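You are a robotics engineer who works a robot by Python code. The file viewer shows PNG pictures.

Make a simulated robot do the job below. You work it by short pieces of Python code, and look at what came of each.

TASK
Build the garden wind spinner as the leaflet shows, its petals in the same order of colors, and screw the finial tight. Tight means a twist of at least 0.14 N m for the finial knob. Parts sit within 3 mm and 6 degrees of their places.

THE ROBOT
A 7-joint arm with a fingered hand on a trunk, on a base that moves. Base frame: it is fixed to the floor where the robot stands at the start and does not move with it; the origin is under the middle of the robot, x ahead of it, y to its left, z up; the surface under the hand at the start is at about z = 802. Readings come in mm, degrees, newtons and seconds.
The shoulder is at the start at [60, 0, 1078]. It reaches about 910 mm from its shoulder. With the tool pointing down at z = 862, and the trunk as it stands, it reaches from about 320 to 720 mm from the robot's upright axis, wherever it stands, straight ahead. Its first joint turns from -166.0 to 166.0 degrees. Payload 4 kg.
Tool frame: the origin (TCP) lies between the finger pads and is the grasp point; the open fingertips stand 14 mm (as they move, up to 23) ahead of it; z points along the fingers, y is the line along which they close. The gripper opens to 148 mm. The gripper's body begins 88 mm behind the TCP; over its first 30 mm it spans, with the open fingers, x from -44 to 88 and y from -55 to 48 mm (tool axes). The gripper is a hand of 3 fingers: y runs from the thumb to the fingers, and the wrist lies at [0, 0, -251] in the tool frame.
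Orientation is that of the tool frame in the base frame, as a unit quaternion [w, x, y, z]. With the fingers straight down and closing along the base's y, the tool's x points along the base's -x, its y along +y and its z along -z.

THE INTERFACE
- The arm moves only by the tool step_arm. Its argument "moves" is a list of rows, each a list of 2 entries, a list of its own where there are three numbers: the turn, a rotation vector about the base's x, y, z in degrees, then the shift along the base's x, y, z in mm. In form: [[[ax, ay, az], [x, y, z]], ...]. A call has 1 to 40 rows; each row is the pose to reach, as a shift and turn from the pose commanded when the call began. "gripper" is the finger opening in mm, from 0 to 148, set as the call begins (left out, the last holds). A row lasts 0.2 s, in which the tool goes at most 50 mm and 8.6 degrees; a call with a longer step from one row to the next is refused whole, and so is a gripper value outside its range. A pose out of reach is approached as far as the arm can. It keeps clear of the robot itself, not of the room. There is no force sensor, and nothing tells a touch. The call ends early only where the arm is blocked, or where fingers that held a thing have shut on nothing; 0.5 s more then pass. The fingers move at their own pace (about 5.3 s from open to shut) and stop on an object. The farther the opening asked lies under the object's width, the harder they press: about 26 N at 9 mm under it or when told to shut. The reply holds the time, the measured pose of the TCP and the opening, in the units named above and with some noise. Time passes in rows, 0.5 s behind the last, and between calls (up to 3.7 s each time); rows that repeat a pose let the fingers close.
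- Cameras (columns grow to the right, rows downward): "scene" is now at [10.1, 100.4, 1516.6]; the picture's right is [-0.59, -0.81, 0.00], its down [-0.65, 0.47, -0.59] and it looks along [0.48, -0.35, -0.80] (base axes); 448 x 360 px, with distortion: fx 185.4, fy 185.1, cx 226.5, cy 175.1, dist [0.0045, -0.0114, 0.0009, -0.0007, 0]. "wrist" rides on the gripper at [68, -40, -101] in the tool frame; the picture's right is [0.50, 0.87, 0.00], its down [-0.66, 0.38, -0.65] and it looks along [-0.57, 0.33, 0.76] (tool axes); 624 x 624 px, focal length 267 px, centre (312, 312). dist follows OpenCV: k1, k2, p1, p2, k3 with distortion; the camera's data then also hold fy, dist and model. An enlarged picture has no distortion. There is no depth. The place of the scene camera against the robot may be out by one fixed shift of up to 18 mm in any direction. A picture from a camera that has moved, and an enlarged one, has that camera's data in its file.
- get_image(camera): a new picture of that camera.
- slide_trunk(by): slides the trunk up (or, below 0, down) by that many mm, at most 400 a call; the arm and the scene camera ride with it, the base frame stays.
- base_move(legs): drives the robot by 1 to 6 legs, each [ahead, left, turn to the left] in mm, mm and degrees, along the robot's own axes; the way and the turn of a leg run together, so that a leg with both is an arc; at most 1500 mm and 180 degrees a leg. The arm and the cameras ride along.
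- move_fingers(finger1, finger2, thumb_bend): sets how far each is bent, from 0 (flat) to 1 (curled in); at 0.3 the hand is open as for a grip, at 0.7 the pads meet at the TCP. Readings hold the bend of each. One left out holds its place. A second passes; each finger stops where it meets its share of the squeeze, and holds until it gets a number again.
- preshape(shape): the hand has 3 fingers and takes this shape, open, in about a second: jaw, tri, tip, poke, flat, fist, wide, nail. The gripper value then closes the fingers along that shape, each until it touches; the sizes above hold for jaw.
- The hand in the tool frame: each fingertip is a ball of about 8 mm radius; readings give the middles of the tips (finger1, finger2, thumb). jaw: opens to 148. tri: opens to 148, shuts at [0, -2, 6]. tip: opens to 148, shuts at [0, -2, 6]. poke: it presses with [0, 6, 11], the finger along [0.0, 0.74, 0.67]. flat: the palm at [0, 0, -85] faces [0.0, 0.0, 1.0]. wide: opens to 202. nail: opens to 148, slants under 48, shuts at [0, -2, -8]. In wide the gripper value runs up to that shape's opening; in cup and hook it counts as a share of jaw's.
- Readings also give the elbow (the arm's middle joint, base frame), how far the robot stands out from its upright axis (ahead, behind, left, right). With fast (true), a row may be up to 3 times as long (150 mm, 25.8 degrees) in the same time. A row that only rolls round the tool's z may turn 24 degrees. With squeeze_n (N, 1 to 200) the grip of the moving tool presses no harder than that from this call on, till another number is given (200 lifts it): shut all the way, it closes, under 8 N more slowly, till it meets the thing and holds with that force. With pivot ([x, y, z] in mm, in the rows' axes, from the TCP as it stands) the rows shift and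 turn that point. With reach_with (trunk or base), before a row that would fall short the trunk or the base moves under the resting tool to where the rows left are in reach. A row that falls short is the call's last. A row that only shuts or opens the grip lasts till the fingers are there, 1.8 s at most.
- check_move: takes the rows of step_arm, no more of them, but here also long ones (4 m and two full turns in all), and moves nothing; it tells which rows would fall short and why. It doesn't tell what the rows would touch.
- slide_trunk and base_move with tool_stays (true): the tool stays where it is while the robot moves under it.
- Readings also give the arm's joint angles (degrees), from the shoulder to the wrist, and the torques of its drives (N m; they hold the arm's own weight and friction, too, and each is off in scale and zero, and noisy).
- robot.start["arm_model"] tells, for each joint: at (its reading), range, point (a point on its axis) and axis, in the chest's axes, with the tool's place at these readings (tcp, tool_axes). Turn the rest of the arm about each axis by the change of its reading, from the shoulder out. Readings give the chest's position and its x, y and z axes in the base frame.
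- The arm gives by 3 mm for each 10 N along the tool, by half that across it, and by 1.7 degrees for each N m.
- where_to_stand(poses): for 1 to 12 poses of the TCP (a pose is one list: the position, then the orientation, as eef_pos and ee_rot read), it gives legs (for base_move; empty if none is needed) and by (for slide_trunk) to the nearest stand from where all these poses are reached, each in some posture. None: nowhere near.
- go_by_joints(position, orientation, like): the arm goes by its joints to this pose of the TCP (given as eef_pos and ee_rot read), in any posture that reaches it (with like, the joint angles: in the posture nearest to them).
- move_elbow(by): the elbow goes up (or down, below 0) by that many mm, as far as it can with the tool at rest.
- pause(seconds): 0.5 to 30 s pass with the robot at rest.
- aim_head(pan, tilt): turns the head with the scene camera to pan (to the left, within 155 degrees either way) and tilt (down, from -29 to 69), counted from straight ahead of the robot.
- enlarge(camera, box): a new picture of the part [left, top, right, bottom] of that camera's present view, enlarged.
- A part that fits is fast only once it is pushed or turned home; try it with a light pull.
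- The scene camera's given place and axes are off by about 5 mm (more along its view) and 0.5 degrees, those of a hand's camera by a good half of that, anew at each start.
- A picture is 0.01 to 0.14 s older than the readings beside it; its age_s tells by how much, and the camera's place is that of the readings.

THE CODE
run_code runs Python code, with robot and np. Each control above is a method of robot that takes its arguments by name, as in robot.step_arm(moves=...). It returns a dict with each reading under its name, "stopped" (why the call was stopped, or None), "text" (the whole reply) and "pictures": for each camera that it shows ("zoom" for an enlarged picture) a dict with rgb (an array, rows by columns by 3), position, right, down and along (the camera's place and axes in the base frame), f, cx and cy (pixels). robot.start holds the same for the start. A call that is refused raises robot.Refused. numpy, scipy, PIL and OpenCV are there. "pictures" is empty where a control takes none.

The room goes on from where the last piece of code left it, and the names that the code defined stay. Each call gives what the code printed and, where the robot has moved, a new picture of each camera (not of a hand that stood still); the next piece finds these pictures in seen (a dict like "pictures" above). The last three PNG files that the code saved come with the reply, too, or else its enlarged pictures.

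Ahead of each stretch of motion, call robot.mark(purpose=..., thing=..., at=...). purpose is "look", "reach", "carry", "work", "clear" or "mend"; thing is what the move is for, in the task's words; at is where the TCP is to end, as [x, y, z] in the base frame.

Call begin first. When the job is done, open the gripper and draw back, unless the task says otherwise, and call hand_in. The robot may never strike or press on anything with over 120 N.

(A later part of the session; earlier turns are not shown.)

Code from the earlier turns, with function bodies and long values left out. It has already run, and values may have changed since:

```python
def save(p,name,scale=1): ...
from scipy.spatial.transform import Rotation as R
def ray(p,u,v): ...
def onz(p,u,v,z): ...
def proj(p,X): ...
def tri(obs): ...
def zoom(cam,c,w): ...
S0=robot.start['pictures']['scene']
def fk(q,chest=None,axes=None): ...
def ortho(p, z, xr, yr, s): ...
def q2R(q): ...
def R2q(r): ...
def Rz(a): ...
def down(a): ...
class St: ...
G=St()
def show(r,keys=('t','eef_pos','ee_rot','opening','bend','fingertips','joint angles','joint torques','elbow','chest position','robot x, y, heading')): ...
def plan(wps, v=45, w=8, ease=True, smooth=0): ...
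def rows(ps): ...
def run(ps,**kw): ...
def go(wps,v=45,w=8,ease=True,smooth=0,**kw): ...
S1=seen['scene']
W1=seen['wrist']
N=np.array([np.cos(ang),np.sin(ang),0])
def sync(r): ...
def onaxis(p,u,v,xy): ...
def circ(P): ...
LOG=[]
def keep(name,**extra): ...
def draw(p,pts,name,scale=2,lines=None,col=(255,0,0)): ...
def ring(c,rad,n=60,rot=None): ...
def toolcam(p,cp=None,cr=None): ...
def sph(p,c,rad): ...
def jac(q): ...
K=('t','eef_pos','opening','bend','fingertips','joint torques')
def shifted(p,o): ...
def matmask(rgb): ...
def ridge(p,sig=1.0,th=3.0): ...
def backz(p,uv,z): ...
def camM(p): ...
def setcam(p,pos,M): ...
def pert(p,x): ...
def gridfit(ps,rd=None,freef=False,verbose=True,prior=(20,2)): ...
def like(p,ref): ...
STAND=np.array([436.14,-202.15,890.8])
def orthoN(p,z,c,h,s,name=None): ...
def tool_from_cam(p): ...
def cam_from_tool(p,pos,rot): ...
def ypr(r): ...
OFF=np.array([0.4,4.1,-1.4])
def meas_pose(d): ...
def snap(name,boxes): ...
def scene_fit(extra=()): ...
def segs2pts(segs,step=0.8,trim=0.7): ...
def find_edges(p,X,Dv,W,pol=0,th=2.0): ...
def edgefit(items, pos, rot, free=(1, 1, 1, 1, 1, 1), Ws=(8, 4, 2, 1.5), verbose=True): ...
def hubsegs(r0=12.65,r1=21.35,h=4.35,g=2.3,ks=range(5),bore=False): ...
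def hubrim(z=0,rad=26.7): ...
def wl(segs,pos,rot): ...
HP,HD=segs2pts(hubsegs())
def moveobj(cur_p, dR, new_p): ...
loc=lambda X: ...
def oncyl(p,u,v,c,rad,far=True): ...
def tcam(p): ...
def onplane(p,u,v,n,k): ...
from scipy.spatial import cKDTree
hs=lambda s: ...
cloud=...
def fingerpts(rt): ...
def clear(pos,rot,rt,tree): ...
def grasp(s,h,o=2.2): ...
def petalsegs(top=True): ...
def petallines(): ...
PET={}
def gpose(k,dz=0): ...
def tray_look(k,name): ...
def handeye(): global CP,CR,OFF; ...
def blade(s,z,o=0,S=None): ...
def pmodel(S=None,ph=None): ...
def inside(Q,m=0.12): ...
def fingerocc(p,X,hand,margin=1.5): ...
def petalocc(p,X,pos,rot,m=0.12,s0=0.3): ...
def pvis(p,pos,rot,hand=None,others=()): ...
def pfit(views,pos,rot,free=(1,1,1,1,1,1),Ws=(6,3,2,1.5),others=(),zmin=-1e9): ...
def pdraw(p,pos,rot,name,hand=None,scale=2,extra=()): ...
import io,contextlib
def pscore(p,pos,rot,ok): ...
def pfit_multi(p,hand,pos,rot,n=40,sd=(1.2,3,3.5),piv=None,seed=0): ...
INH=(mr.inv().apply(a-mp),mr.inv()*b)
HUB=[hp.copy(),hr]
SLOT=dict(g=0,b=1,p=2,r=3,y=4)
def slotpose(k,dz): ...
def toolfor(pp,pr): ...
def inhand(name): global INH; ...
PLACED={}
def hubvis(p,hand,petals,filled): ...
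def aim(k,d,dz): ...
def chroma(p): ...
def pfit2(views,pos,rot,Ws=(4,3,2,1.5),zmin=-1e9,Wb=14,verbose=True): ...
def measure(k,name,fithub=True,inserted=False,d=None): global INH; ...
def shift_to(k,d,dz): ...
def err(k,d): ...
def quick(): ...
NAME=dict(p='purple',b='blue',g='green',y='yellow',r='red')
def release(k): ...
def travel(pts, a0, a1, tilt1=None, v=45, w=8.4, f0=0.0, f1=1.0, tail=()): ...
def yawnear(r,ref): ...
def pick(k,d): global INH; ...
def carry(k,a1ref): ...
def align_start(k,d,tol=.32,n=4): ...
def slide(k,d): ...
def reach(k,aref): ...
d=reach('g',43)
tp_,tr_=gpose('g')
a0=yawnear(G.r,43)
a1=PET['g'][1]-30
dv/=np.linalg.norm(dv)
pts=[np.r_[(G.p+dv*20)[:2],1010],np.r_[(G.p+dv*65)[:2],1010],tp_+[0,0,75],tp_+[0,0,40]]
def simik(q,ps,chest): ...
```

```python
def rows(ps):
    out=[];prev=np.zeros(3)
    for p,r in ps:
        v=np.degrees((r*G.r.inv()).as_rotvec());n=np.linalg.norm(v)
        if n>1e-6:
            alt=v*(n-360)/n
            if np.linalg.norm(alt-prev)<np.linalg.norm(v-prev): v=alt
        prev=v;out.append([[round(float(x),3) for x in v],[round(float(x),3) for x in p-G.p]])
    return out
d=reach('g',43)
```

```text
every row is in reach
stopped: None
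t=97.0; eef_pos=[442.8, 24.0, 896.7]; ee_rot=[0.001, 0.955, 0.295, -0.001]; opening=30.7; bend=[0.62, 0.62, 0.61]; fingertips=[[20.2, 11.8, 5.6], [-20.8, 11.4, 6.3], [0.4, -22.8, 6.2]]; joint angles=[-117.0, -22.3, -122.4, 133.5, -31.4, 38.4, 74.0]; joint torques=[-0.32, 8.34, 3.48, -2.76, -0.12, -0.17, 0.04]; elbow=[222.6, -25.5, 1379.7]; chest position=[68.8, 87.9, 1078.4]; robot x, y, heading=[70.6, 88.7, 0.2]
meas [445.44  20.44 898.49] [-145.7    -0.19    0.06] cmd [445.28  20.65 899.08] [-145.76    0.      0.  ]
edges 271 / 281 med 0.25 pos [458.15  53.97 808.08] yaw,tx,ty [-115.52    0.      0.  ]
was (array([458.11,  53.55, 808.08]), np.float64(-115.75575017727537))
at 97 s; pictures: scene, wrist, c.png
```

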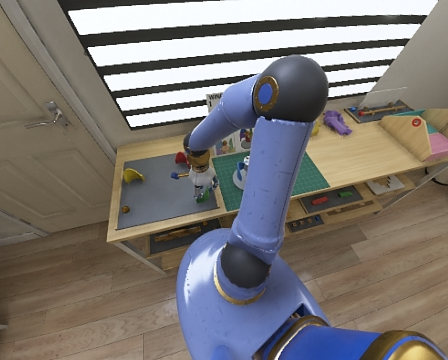

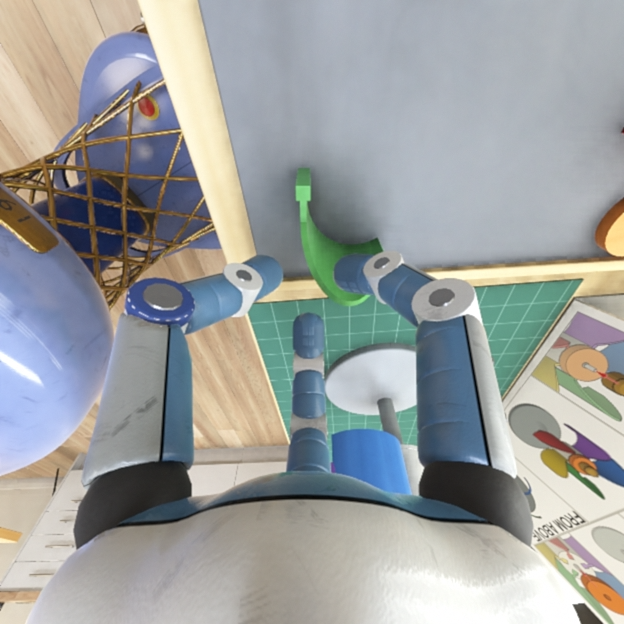

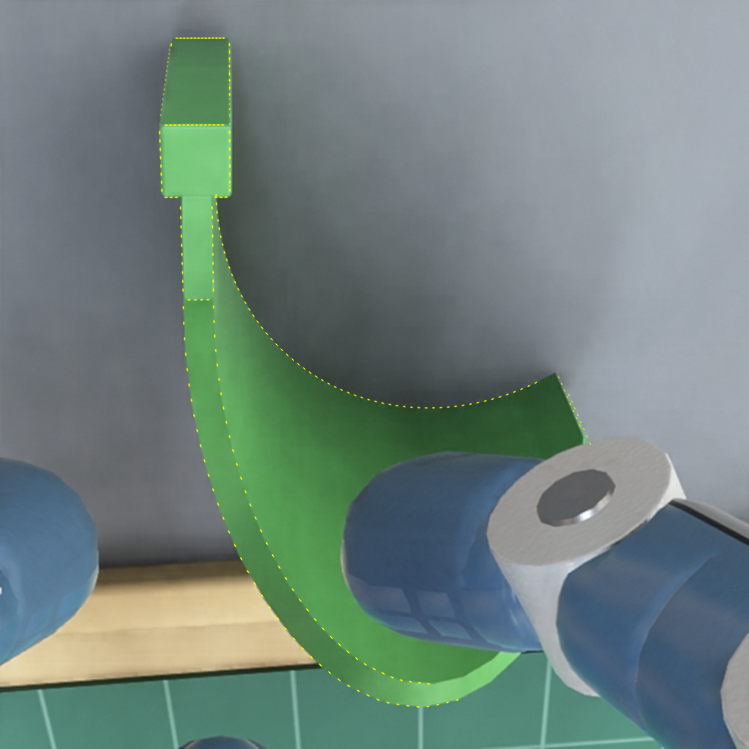

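```python
d=pick('g',d)
def carry(k,a1ref):
    global INH
    assert np.linalg.norm(INH[0]-[28,-19.5,50.5])<8
    INH=(INH[0]+[-.8,-1.8,-.2],R.from_rotvec(np.radians([1,0,-2.5]))*INH[1])   # it settles in the pinch on the way
    fin_=toolfor(*slotpose(k,-40));robot.mark(purpose='carry',thing=NAME[k]+' petal',at=(fin_[0]+OFF).round().tolist())
    tp_,tr_=toolfor(*slotpose(k,3));tp_=tp_+[0,1,0];a0=yawnear(G.r,PET[k][1]-30);a1=yawnear(tr_,a1ref)
    dv=(tp_-G.p)*[1,1,0];l=np.linalg.norm(dv);dv/=l
    s=min([x for x in np.arange(0,l,5) if np.linalg.norm((G.p+dv*x-STAND)[:2])<150]);zt=tp_[2]+50
    ps=travel([G.p+dv*min(20,s/4)+[0,0,55],np.r_[(G.p+dv*s)[:2],zt],tp_+[0,0,53],tp_+[0,0,10]],a0,a1,tr_,v=42,f0=.05,f1=.87,tail=[tp_+[0,0,3],tp_])
    tree=cKDTree(np.vstack([slotpose(j,-40)[1].apply(cloud)+slotpose(j,-40)[0] for j in PLACED]+[Rz(PET[j][1]).apply(cloud)+PET[j][0] for j in PET if j not in PLACED and j!=k]+[[[STAND[0],STAND[1],z] for z in range(940,960)]]))
    cl=min(tree.query((r_*INH[1]).apply(cloud[::5])+p+r_.apply(INH[0]))[0].min() for p,r_ in ps);print('clearance',cl);assert cl>9
    c=robot.check_move(moves=rows(ps));print(c['text'].split('\n')[0]);assert 'every row is in reach' in c['text']
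    r=run(ps);show(r);return measure(k,k+'_hover')
d=carry('g',-26)
```

```text
stopped: None
t=100.7; eef_pos=[441.8, 24.1, 858.0]; opening=2.7; bend=[0.69, 0.71, 0.69]; fingertips=[[9.2, 5.2, 5.7], [-6.1, 1.4, 6.3], [1.0, -8.2, 4.6]]; joint torques=[-0.54, 10.27, 4.06, -2.47, -0.02, -0.05, 0.04]
stopped: None
t=101.9; eef_pos=[442.8, 25.0, 907.6]; opening=2.9; bend=[0.69, 0.71, 0.69]; fingertips=[[9.2, 5.2, 5.7], [-6.3, 3.2, 5.0], [1.0, -8.2, 4.6]]; joint torques=[-1.02, 7.56, 3.48, -3.26, -0.1, 0.07, 0.06]
tries 1 score 201 / 225
edges 224 / 226 med 0.26 pos [ 27.56 -21.95  50.24] yaw,tx,ty [ 30.38  -1.98 177.51]
petal n 225 med 0.23 [ 27.53 -21.92  50.27] [ 30.39  -1.95 177.49]
clearance 11.491699873288248
every row is in reach
stopped: None
t=106.4; eef_pos=[484.6, -191.4, 987.0]; ee_rot=[-0.015, 0.25, 0.968, 0.03]; opening=2.1; bend=[0.69, 0.71, 0.69]; fingertips=[[9.2, 5.2, 5.7], [-6.7, 2.9, 6.2], [1.0, -8.2, 4.6]]; joint angles=[-89.6, -57.7, -93.7, 96.8, -54.4, 83.8, -57.8]; joint torques=[-0.47, 15.67, 9.76, -2.51, 0.03, -0.03, 0.05]; elbow=[165.3, -197.4, 1256.5]; chest position=[68.8, 87.9, 1078.2]; robot x, y, heading=[70.6, 88.7, 0.2]
grid n 3923 med px 0.058 [ 0.29  0.42 -0.2   0.03 -0.02 -0.  ]
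tool [ 487.99 -195.58  988.57] [-29.02   3.75   0.67] cmd [ 488.24 -195.    988.62] [-28.99   3.75   0.91]
tries 8 score 165 / 237
edges 213 / 237 med 0.41 pos [ 450.99 -197.91  939.56] yaw,tx,ty [1.59 1.18 1.13]
petal n 296 med 0.37 [ 450.96 -197.99  939.64] [1.66 1.13 1.18]
slip [ 2.42  1.11 -0.98] [-0.37  1.68  2.25]
edges 102 / 102 med 0.55 pos [ 435.86 -201.98  935.7 ] yaw,tx,ty [3.46 0.   0.  ]
>> root in slot frame [-1.7   3.07  3.94] rot [ 1.18  1.13 -1.81]
at 106 s; pictures: scene, wrist, a.png
```

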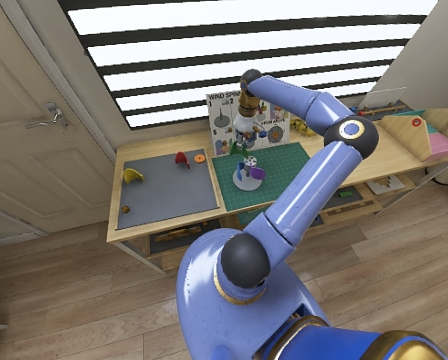

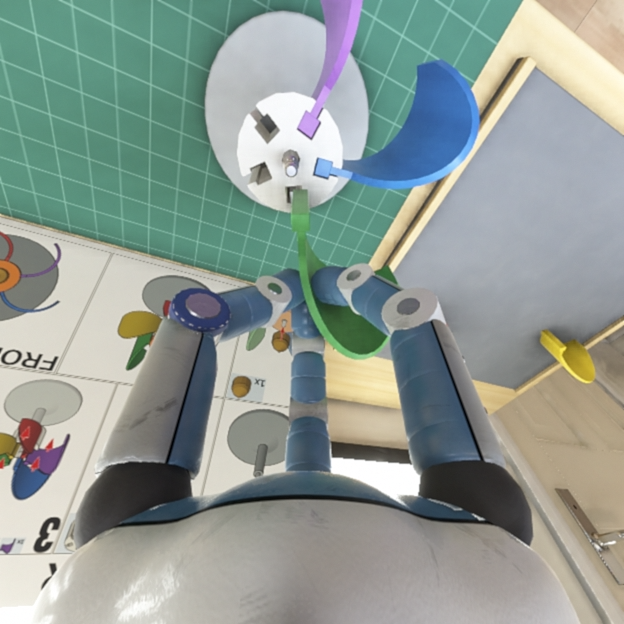

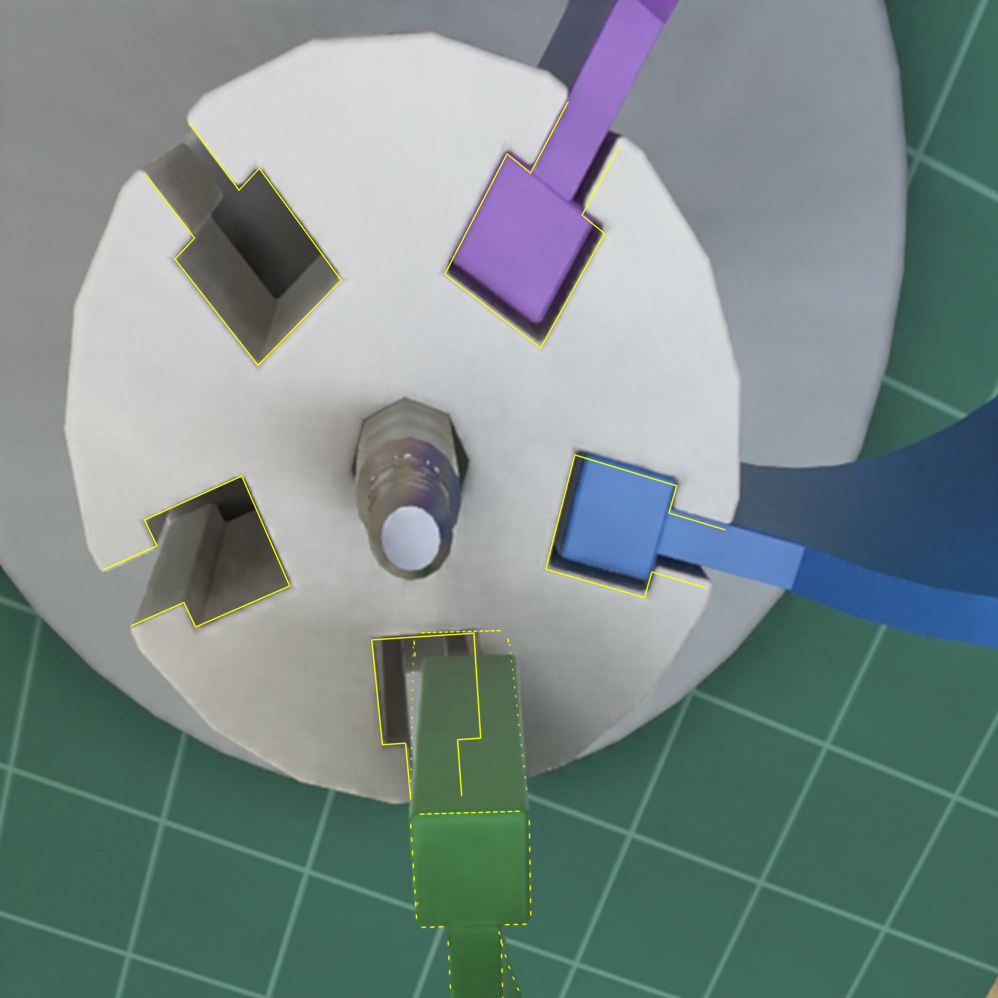

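```python
def measure(k,name,fithub=True,inserted=False,d=None,multi=False):
    global INH
    d=d or snap(name,[((335,275),196),((305,165),156)]);Tp,Tr=d['T'];hand=(Tp,Tr,10)
    a,b=Tr.apply(INH[0])+Tp,Tr*INH[1];zm=HUB[0][2]+1 if inserted else -1e9
    if multi: a,b=pfit_multi(d['zs'][0],hand,a,b,n=10,sd=(.5,1.5,2))
    a,b=pfit2([(d['zs'][0],hand)],a,b,Ws=(10,6,4,3,2),zmin=zm,Wb=24,verbose=False)
    a,b=pfit2([(z,hand) for z in d['zs']],a,b,zmin=zm,Wb=24)
    new=(Tr.inv().apply(a-Tp),Tr.inv()*b);print('slip',new[0]-INH[0],np.degrees((new[1]*INH[1].inv()).as_rotvec()));INH=new
    z=d['zs'][1]
    if fithub:
        for Ws in ((14,8,4),(3,2,1.5)):
            ok=hubvis(z,hand,[(a,b)],[]);n=len(HP)//5
            # of a filled slot only the inner wall and the wall on the petal's convex side show a clean edge
            Q=np.tile(HP[:n],(5,1));clean=(Q[:,0]<12.7)|(Q[:,1]<-4.3)
            for j in list(PLACED)+([k] if inserted else []): ok[SLOT[j]*n:(SLOT[j]+1)*n]&=clean[:n]
            HUB[0],HUB[1]=edgefit([(z,HP[ok],HD[ok],-1)],HUB[0],HUB[1],free=(1,1,0,0,0,1),Ws=Ws,verbose=Ws[0]==3)
    sp,sr=slotpose(k,0);print('>> root in slot frame',sr.inv().apply(a-sp),'rot',np.degrees((sr.inv()*b).as_rotvec()))
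    d['petal']=(a,b);pdraw(z,a,b,'a.png',hand,1.6,wl(hubsegs(),*HUB));return d
INH=(np.array([27.53,-21.92,50.27]),R.from_euler('zxy',[30.39,-1.95,177.49],degrees=True))
d=measure('g','',d=d)
```

```text
petal n 323 med 0.29 [ 453.34 -197.16  937.85] [ 1.95  2.22 -1.26]
slip [-0.14  1.1   0.64] [-1.51  0.09 -0.75]
edges 139 / 151 med 0.52 pos [ 435.71 -201.83  935.7 ] yaw,tx,ty [3.98 0.   0.  ]
>> root in slot frame [0.91 3.44 2.15] rot [ 2.15 -1.37 -2.  ]
at 106 s; pictures: a.png
```

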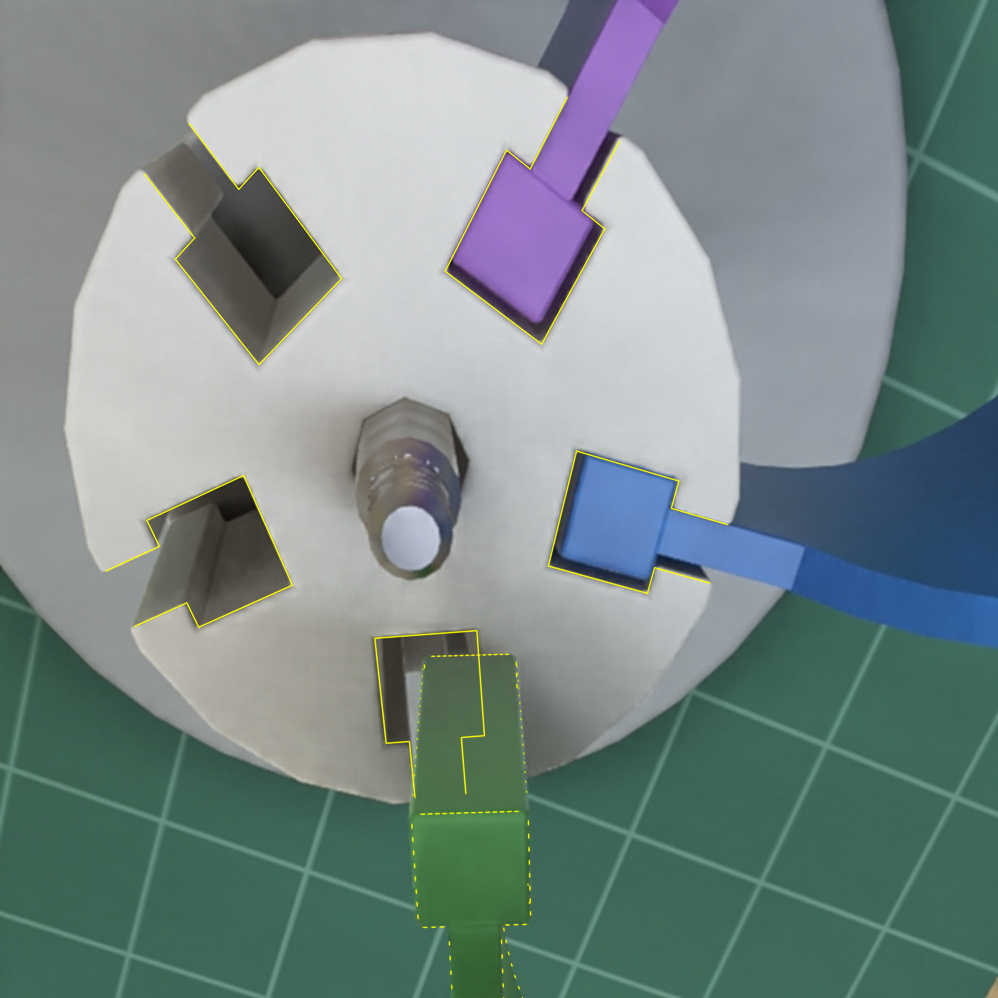

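```python
def align_start(k,d,tol=.5,n=4):
    errs=[d['T'][0]-G.p]
    def damp(p):   # aim between the last and the mean tracking error
        return p+.5*(errs[-1]-np.mean(errs,0))*[1,1,0]
    for i in range(n):
        e_,ro=err(k,d)
        if max(abs(e_[:2]))<tol and max(abs(ro))<1.0 and e_[2]<3: break
        if max(abs(ro))>.7: p_,r_=aim(k,d,1.5)
        else: p_,r_=shift_to(k,d,1.3)
        r=go([(damp(p_),r_)],v=2.5,w=2,ease=False)
        with contextlib.redirect_stdout(io.StringIO()): d=measure(k,k+'_al')
        errs.append(d['T'][0]-G.p);print('align',*err(k,d),errs[-1])
    e_,ro=err(k,d)
    if max(abs(e_[:2]))<tol and max(abs(ro))<1.0:
        p_,r_=shift_to(k,d,0);p_=damp(p_)
        r=run([(p_+[0,0,h],r_) for h in (.7,-.3,-1.3,-2.5)]);show(r,K);d=measure(k,k+'_in1',inserted=True)
    return d
d=align_start('g',d)
```

```text
align [-0.86 -0.17  1.85] [-0.28  0.88 -0.21] [-0.32 -0.66 -0.42]
align [-0.44 -0.02  1.72] [-0.38 -0.05  0.24] [-0.81 -0.15 -0.26]
stopped: None
t=109.3; eef_pos=[485.7, -192.3, 982.3]; opening=3.5; bend=[0.69, 0.71, 0.69]; fingertips=[[9.2, 5.2, 5.7], [-6.7, 2.9, 6.2], [1.0, -8.2, 4.6]]; joint torques=[-0.42, 15.05, 9.94, -2.69, -0.01, 0.09, 0.02]
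grid n 4104 med px 0.059 [ 0.29  0.33 -0.84 -0.01 -0.13  0.01]
tool [ 488.7  -195.21  983.15] [-26.91   1.72   1.31] cmd [ 488.83 -195.03  983.08] [-26.83   1.79   1.36]
petal n 280 med 0.21 [ 452.89 -200.37  933.79] [ 4.   -0.42  0.34]
slip [ 0.16 -0.04 -0.13] [0.13 0.2  0.1 ]
edges 122 / 128 med 0.46 pos [ 435.72 -201.81  935.7 ] yaw,tx,ty [3.95 0.   0.  ]
>> root in slot frame [ 0.23  0.26 -1.91] rot [-0.4   0.37  0.04]
at 109 s; pictures: scene, wrist, a.png
```

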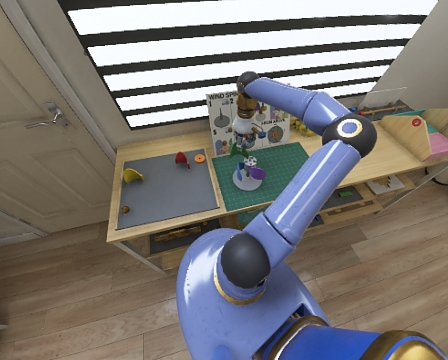

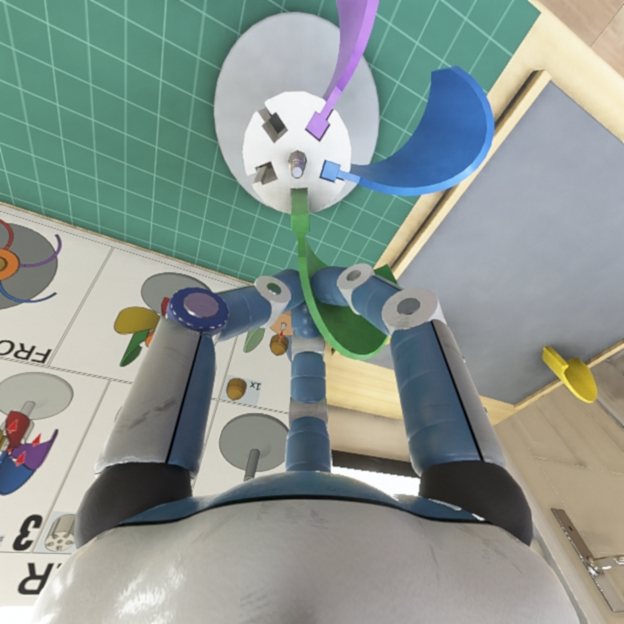

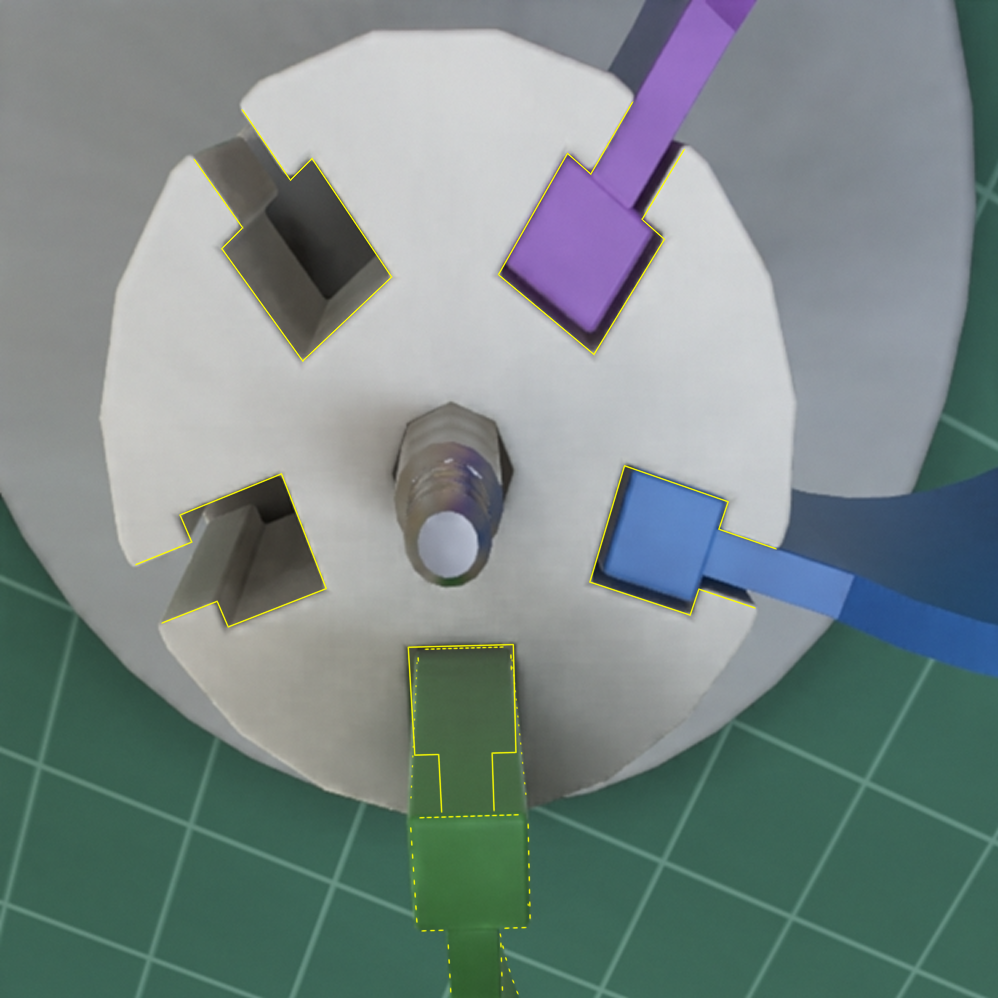

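```python
def slide(k,d):
    e_,ro=err(k,d);sr=slotpose(k,0)[1]
    ps=[(G.p+[0,0,-2.5],G.r)]+[(G.p+[0,0,h],G.r) for h in np.linspace(-6.5,-38-e_[2],6)]+[(G.p+[0,0,-41-e_[2]],G.r)]
    r=run(ps);show(r,K);return measure(k,k+'_in',inserted=True)
d=slide('g',d)
```

```text
stopped: None
t=111.4; eef_pos=[486.7, -191.4, 943.5]; opening=3.2; bend=[0.69, 0.71, 0.69]; fingertips=[[9.2, 5.2, 5.7], [-6.7, 2.9, 6.2], [1.0, -8.2, 4.6]]; joint torques=[-0.38, 15.03, 8.59, -1.96, -0.01, 0.41, 0.05]
grid n 3656 med px 0.047 [-0.37  0.36 -1.14 -0.01 -0.13 -0.01]
tool [ 488.75 -195.28  944.18] [-26.91   1.75   1.29] cmd [ 488.83 -195.03  943.99] [-26.83   1.79   1.36]
petal n 120 med 0.18 [ 451.81 -200.8   896.27] [ 4.09 -0.83  1.78]
slip [ 0.89 -0.85 -1.46] [ 1.06  1.11 -0.04]
edges 124 / 138 med 0.62 pos [ 436.33 -202.08  935.7 ] yaw,tx,ty [4.24 0.   0.  ]
>> root in slot frame [ -1.47   0.13 -39.43] rot [-0.7   1.83 -0.14]
at 111 s; pictures: scene, wrist, a.png
```

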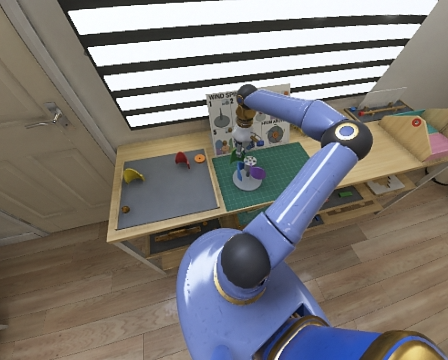

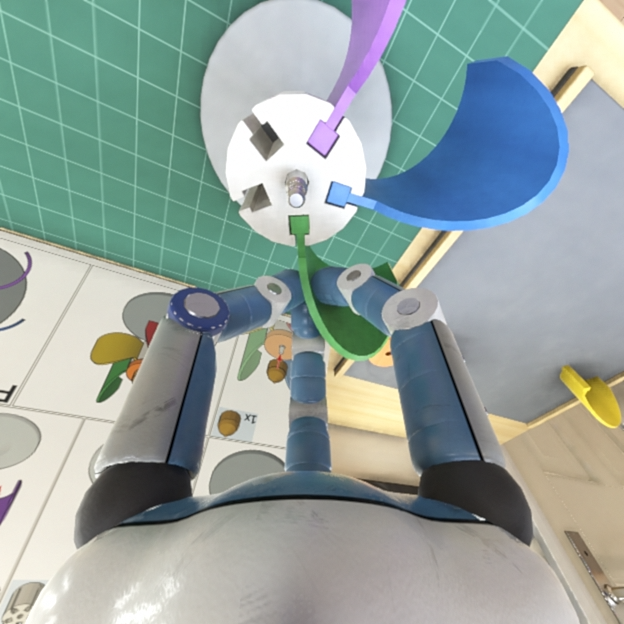

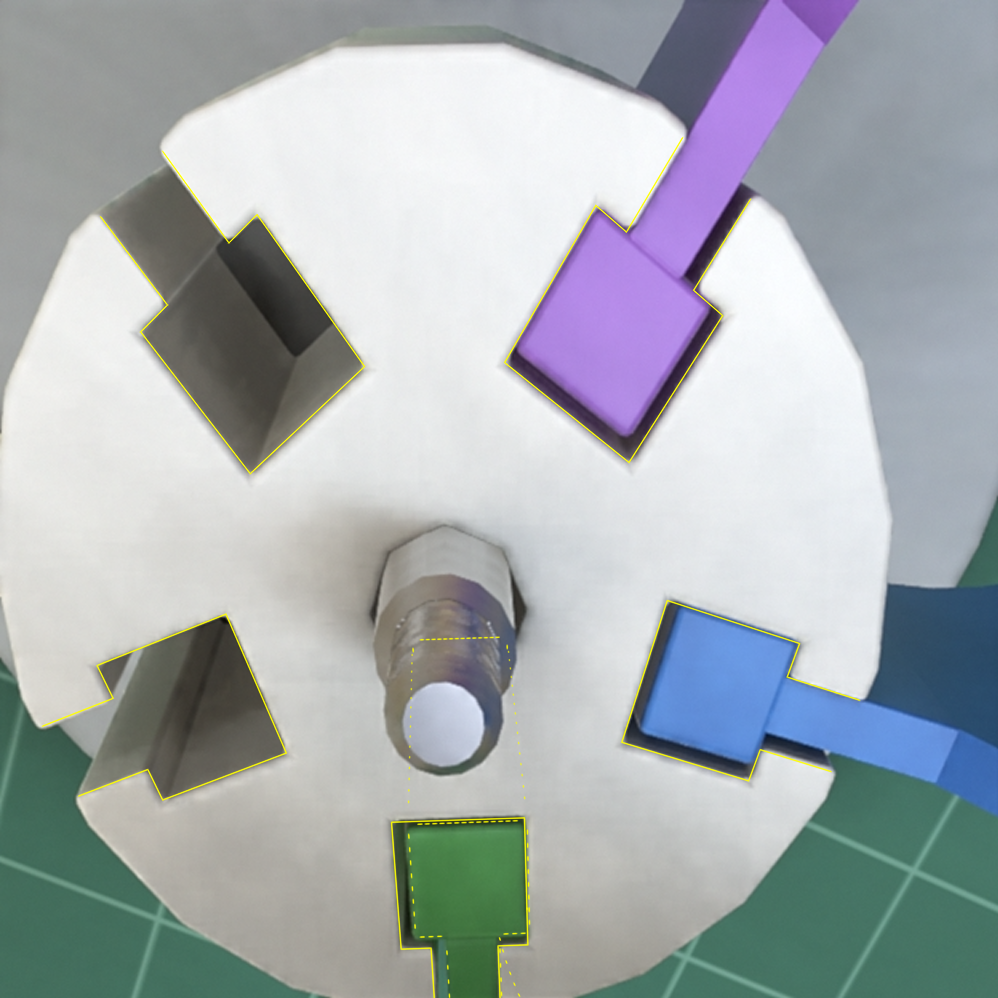

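```python
def release(k):
    robot.mark(purpose='clear',thing=NAME[k]+' petal',at=(G.p+OFF+[0,0,58]).round().tolist())
    a=ypr(G.r)[0]
    ps=[(G.p+[0,0,.8],G.r)]*3+[(G.p+[0,0,12],G.r),(G.p+[0,0,35],G.r),(G.p+[0,0,58],down(a))]
    r=run(ps,gripper=30);show(r,K);PLACED[k]=True
    d=snap(k+'_left',[((305,145),130)]);hand=d['T']+(23,);z=d['zs'][0]
    for Ws in ((14,8,4),(3,2,1.5)):
        ok=hubvis(z,hand,[],[]);n=len(HP)//5;clean=(HP[:n,0]<12.7)|(HP[:n,1]<-4.3)
        for j in PLACED: ok[SLOT[j]*n:(SLOT[j]+1)*n]&=clean
        HUB[0],HUB[1]=edgefit([(z,HP[ok],HD[ok],-1)],HUB[0],HUB[1],free=(1,1,0,0,0,1),Ws=Ws,verbose=Ws[0]==3)
    draw(z,None,'a.png',1.2,wl(hubsegs(),*HUB));save(zoom('scene',(250,167),56),'b.png',2);return d
d=release('g')
tp_,tr_=gpose('y');sim=simik(G.last['joint angles'],travel([tp_+[0,0,75],tp_+[0,0,40]],-27,-8.4,tail=[tp_]),np.array(G.last['chest position']));print(sim[::3],sim[-1])
assert sim[:,9].min()>1110
d=reach('y',-27)
```

```text
stopped: None
t=114.1; eef_pos=[487.6, -191.6, 1001.4]; opening=31.5; bend=[0.62, 0.62, 0.62]; fingertips=[[19.5, 11.9, 6.1], [-20.7, 11.6, 4.9], [-0.8, -23.0, 6.7]]; joint torques=[-0.75, 14.3, 9.26, -2.63, 0.0, 0.13, 0.01]
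grid n 3959 med px 0.056 [-1.08  0.64 -0.49 -0.04 -0.06 -0.02]
tool [ 488.43 -195.34 1002.85] [-26.99   0.01  -0.25] cmd [ 488.83 -195.03 1001.99] [-26.83   0.     0.  ]
edges 144 / 148 med 0.48 pos [ 435.76 -201.78  935.7 ] yaw,tx,ty [4.49 0.   0.  ]
[[ -91.86  -55.46  -92.28   99.56  -56.08   82.72  -55.52  174.42 -189.12 1268.01]
 [-109.69  -55.69  -95.94   98.98  -56.53   80.07  -44.77  257.54 -163.89 1264.98]
 [-130.96  -58.96 -101.41   89.61  -58.41   80.43  -38.55  347.5  -109.48 1245.71]
 [-153.68  -65.47 -106.64   70.05  -61.21   84.06  -39.27  422.83  -18.66 1208.59]
 [-167.12  -73.09 -110.18   54.42  -64.5    84.3   -44.37  454.12   48.52 1164.17]] [-166.85  -76.13 -111.69   55.94  -66.12   80.6   -43.47  458.05   45.66 1145.88]
would fall short: row 12, 13 (row 12: joint 1 at its end (1 is at the shoulder); short by 8.0 mm and 0.0 degrees; another posture of the arm reaches the last pose; with reach_with the robot looks for a place from which the rows are in reach)
Traceback (most recent call last):
  File "code69", line 16, in <module>
    d=reach('y',-27)
  File "code62", line 9, in reach
    ps=travel(pts,a0,a1);c=robot.check_move(moves=rows(ps));print(c['text'].split('\n')[0]);assert 'every row is in reach' in c['text']
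                                                                                                   ^^^^^^^^^^^^^^^^^^^^^^^^^^^^^^^^^^^^
AssertionError
at 114 s; pictures: scene, wrist, a.png, b.png
```

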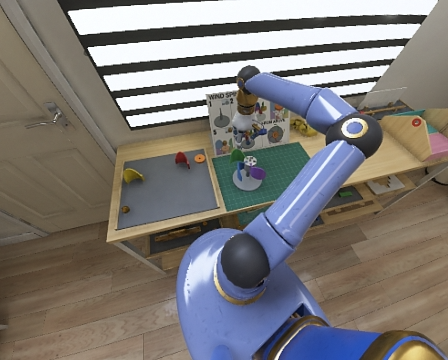

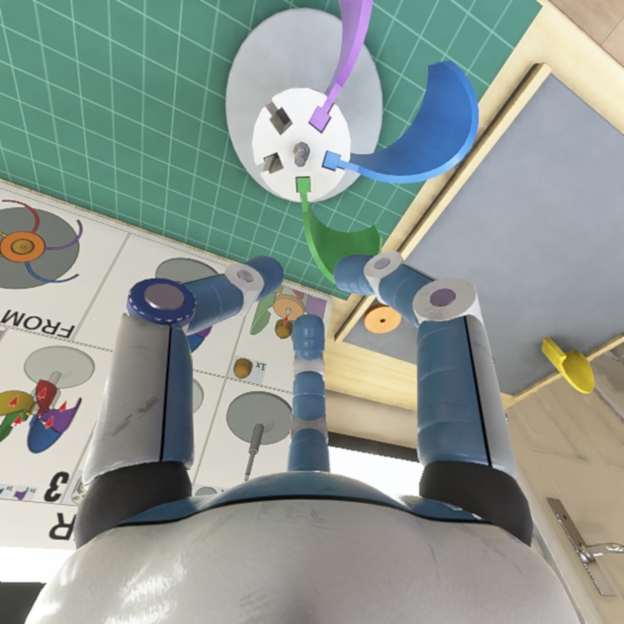

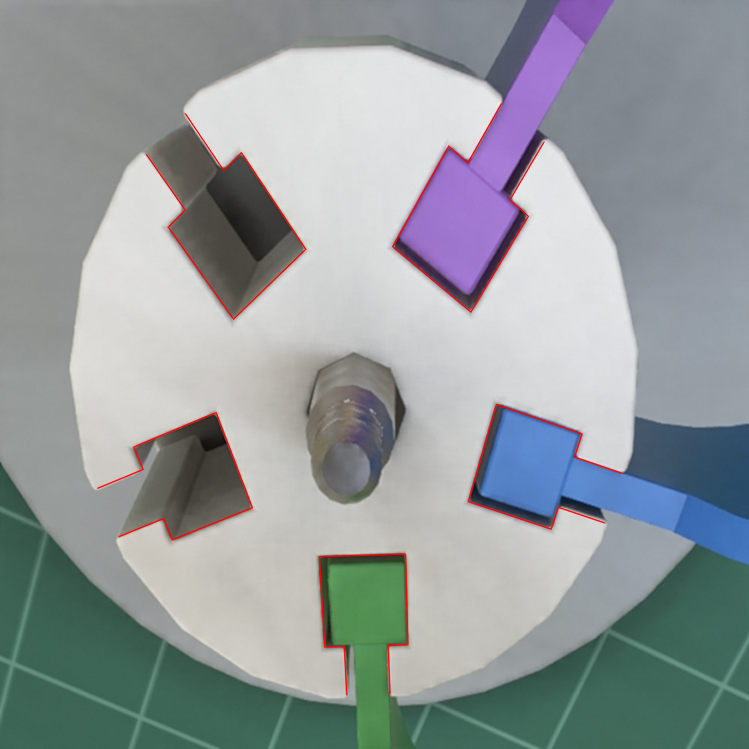

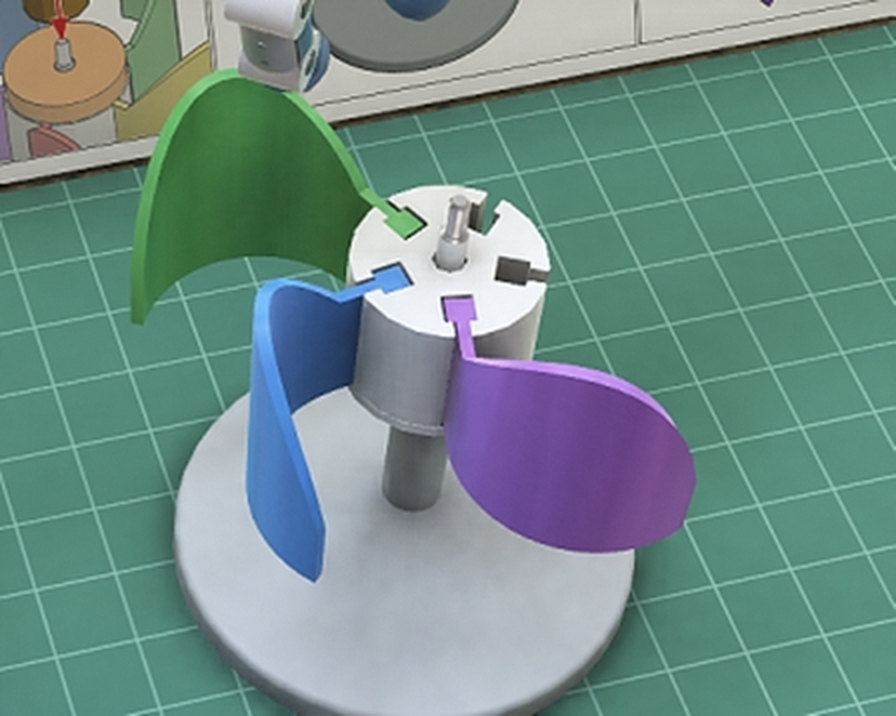

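```python
S=seen['scene'];w=[x for x in LOG if x['name']=='g_above'][0]['w']
print('leg feet n',onz(S0,150,271,0)@N,onz(S1,359,212,0)@N,'base n',np.array([70.6,88.7,0])@N)
for zz in (0,100,200):
    print(zz,[round(np.linalg.norm(onz(W1,*uv,zz)[:2])) for uv in ((297,49),(320,40),(268,10))],[round(np.linalg.norm(onz(w,*uv,zz)[:2]-[70.6,88.7])) for uv in ((140,28),(110,38))])
save(zoom('scene',(185,255),130),'a.png',2)
```

```text
leg feet n 354.58481276022775 360.84708117666327 base n 34.31217534741393
0 [298, 266, 262] [294, 312]
100 [303, 274, 266] [276, 280]
200 [309, 283, 272] [264, 256]
at 114 s; pictures: a.png
```

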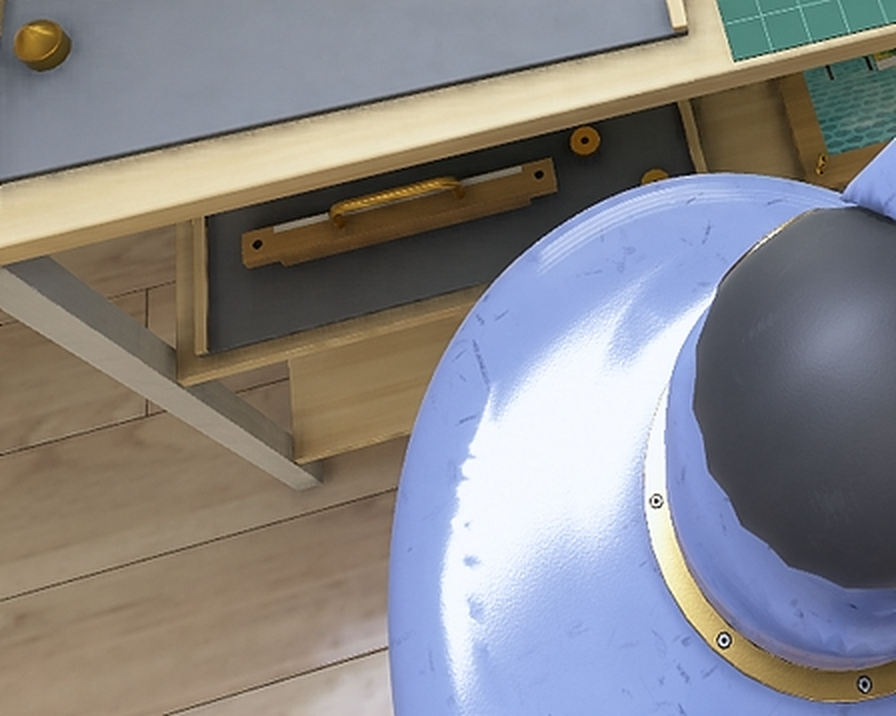

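```python
robot.mark(purpose='reach',thing='yellow petal',at=(gpose('y')[0]+OFF).round().tolist())
r=robot.base_move(legs=[[22,57,20]]);show(r);G.last=r
d=keep('turned');mp,mr=meas_pose(d);G.p=mp;G.r=down(ypr(mr)[0]);print(mp,ypr(mr))
assert r['stopped'] is None
def reach(k,aref):
    tp_,tr_=gpose(k);robot.mark(purpose='reach',thing=NAME[k]+' petal',at=(tp_+OFF).round().tolist())
    a0=yawnear(G.r,aref);a1=PET[k][1]-30
    dv=(tp_-G.p)*[1,1,0];l=np.linalg.norm(dv);dv/=l
    ss=[x for x in np.arange(0,l,5) if np.linalg.norm((G.p+dv*x-STAND)[:2])<110]
    pts=([np.r_[(G.p+dv*20)[:2],1010],np.r_[(G.p+dv*(max(ss+[20])+5))[:2],1010]] if ss else [])+[tp_+[0,0,75],tp_+[0,0,40]]
    ps=travel(pts,a0,a1);c=robot.check_move(moves=rows(ps));print(c['text'].split('\n')[0]);assert 'every row is in reach' in c['text']
    r=run(ps);show(r);d=tray_look(k,k+'_above');mp,mr=meas_pose(d)
    a,b=pfit([(d['z'],(mp,mr,22))],PET[k][0],Rz(PET[k][1]),free=(1,1,0,0,0,1),Ws=(24,16,10,6,3,2,1.5));print('was',PET[k])
    pdraw(d['z'],a,b,'c.png',(mp,mr,22),1.2);d['petal']=(a,b);return d
d=reach('y',-7)
```

```text
stopped: None
t=115.5; eef_pos=[568.7, 27.9, 999.4]; ee_rot=[0.0, 0.061, 0.998, 0.001]; opening=31.5; bend=[0.62, 0.62, 0.62]; fingertips=[[19.5, 11.9, 6.1], [-20.7, 11.6, 4.9], [-0.8, -23.0, 6.7]]; joint angles=[-89.0, -55.6, -91.9, 98.6, -56.1, 83.6, -57.9]; joint torques=[-0.66, 14.51, 10.07, -2.62, 0.04, -0.12, -0.01]; elbow=[264.2, -87.1, 1268.5]; chest position=[80.3, 147.4, 1077.7]; robot x, y, heading=[79.4, 149.9, 20.2]
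[ 571.07   23.32 1001.63] [-6.99  0.13 -0.09]
every row is in reach
stopped: None
t=117.6; eef_pos=[731.8, 219.5, 898.2]; ee_rot=[-0.001, 0.075, 0.997, -0.001]; opening=31.5; bend=[0.62, 0.62, 0.62]; fingertips=[[19.5, 11.9, 6.1], [-20.7, 11.6, 4.9], [-0.8, -23.0, 6.7]]; joint angles=[-135.7, -71.0, -109.6, 62.9, -64.0, 82.6, -47.9]; joint torques=[-0.66, 21.58, 8.71, -2.03, 0.0, 0.08, 0.08]; elbow=[444.6, 68.3, 1180.2]; chest position=[81.3, 149.8, 1078.0]; robot x, y, heading=[79.5, 149.8, 20.2]
meas [733.96 214.7  900.71] [-8.6  -0.14  0.08] cmd [733.63 214.31 899.08] [-8.39  0.    0.  ]
edges 249 / 285 med 0.26 pos [703.89 198.57 808.08] yaw,tx,ty [21.02  0.    0.  ]
was (array([701.92, 198.8 , 808.08]), np.float64(21.605324483921184))
at 118 s; pictures: scene, wrist, c.png
```

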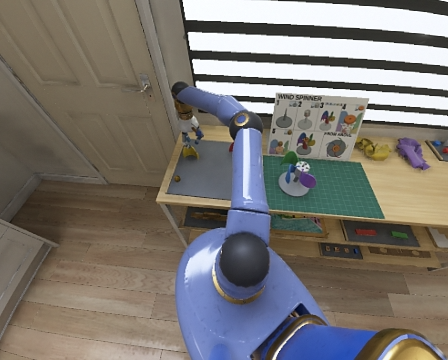

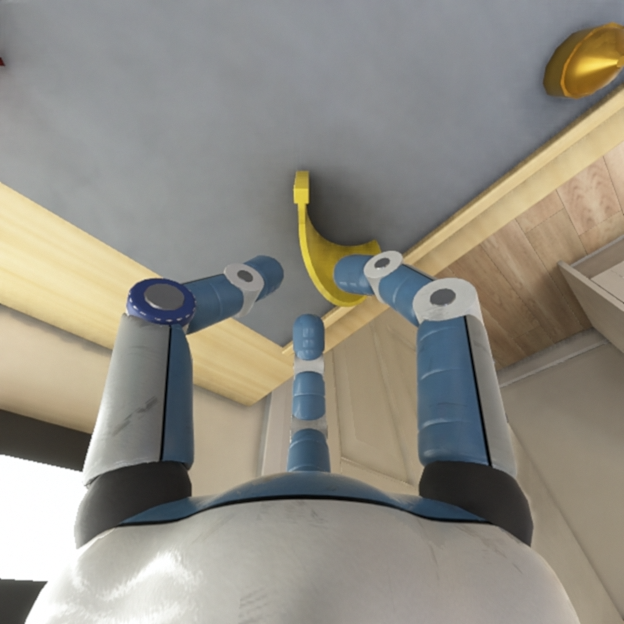

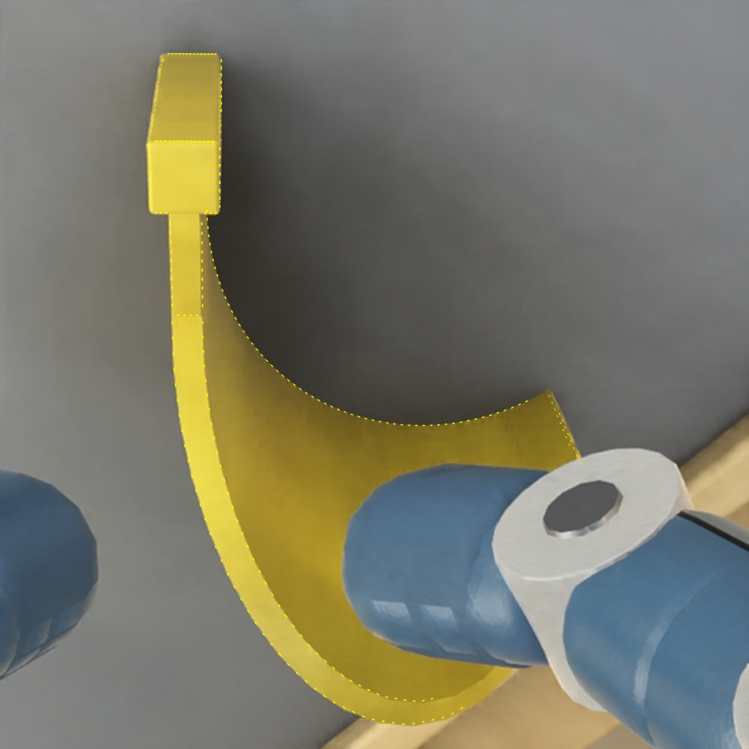

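```python
d['fin']=cam_from_tool(zoom('wrist',(572,60),104),*meas_pose(d))
d=pick('y',d)
def carry(k,a1ref):
    assert np.linalg.norm(INH[0]-[28,-19.5,50.5])<8
    fin_=toolfor(*slotpose(k,-40));robot.mark(purpose='carry',thing=NAME[k]+' petal',at=(fin_[0]+OFF).round().tolist())
    tp_,tr_=toolfor(*slotpose(k,3.5));a0=yawnear(G.r,PET[k][1]-30);a1=yawnear(tr_,a1ref)
    dv=(tp_-G.p)*[1,1,0];l=np.linalg.norm(dv);dv/=l
    s=min([x for x in np.arange(0,l,5) if np.linalg.norm((G.p+dv*x-STAND)[:2])<150]);zt=tp_[2]+52
    ps=travel([G.p+dv*min(20,s/4)+[0,0,55],np.r_[(G.p+dv*s)[:2],zt],tp_+[0,0,55],tp_+[0,0,10]],a0,a1,tr_,v=42,f0=.05,f1=.87,tail=[tp_+[0,0,3],tp_])
    tree=cKDTree(np.vstack([slotpose(j,-40)[1].apply(cloud)+slotpose(j,-40)[0] for j in PLACED]+[Rz(PET[j][1]).apply(cloud)+PET[j][0] for j in PET if j not in PLACED and j!=k]+[[[STAND[0],STAND[1],z] for z in range(940,960)]]))
    cl=min(tree.query((r_*INH[1]).apply(cloud[::5])+p+r_.apply(INH[0]))[0].min() for p,r_ in ps);print('clearance',cl);assert cl>9
    c=robot.check_move(moves=rows(ps));print(c['text'].split('\n')[0]);assert 'every row is in reach' in c['text']
    r=run(ps);show(r);return measure(k,k+'_hover',multi=True)
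d=carry('y',-98)
```

```text
stopped: None
t=121.3; eef_pos=[733.4, 217.7, 857.0]; opening=5.9; bend=[0.69, 0.71, 0.69]; fingertips=[[7.6, 4.5, 6.1], [-6.4, 2.6, 2.4], [-0.6, -7.6, 3.6]]; joint torques=[-0.58, 21.73, 8.68, -1.91, -0.09, 0.04, 0.08]
stopped: None
t=122.6; eef_pos=[732.9, 217.1, 906.0]; opening=5.8; bend=[0.69, 0.71, 0.69]; fingertips=[[7.6, 4.5, 6.1], [-6.3, 3.0, 5.1], [-0.6, -7.6, 3.6]]; joint torques=[-0.76, 21.5, 8.7, -2.21, -0.02, 0.15, 0.01]
tries 11 score 181 / 225
edges 222 / 222 med 0.32 pos [ 25.95 -19.53  50.62] yaw,tx,ty [ 28.81  -1.49 175.91]
petal n 222 med 0.29 [ 25.95 -19.52  50.63] [ 28.81  -1.48 175.91]
clearance 12.136699238072685
every row is in reach
stopped: None
t=126.9; eef_pos=[453.9, -244.6, 986.8]; ee_rot=[-0.013, 0.744, 0.667, 0.036]; opening=4.9; bend=[0.69, 0.7, 0.69]; fingertips=[[9.1, 5.2, 5.8], [-7.3, 3.3, 3.9], [-0.2, -6.4, 4.6]]; joint angles=[-66.8, -54.5, -108.4, 80.2, -47.1, 80.7, -16.4]; joint torques=[-0.36, 18.33, 8.95, -3.0, 0.07, -0.02, 0.06]; elbow=[153.3, -111.9, 1263.6]; chest position=[81.3, 149.6, 1078.0]; robot x, y, heading=[79.5, 149.8, 20.2]
grid n 4345 med px 0.051 [ 0.41  0.27 -0.49 -0.02  0.02 -0.02]
tool [ 456.69 -247.62  988.66] [-96.31   3.74  -2.03] cmd [ 457.17 -248.8   988.34] [-96.33   3.9   -1.92]
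tries 1 score 184 / 222
edges 218 / 224 med 0.23 pos [ 439.81 -217.07  939.39] yaw,tx,ty [-64.42   0.12   0.95]
petal n 306 med 0.25 [ 439.87 -217.15  939.35] [-64.39   0.02   0.86]
slip [-0.92 -1.92 -0.07] [ 1.21  0.18 -3.03]
edges 105 / 112 med 0.29 pos [ 435.78 -201.88  935.7 ] yaw,tx,ty [4.41 0.   0.  ]
>> root in slot frame [-1.33 -2.03  3.65] rot [-0.78  0.37  3.2 ]
at 127 s; pictures: scene, wrist, a.png
```

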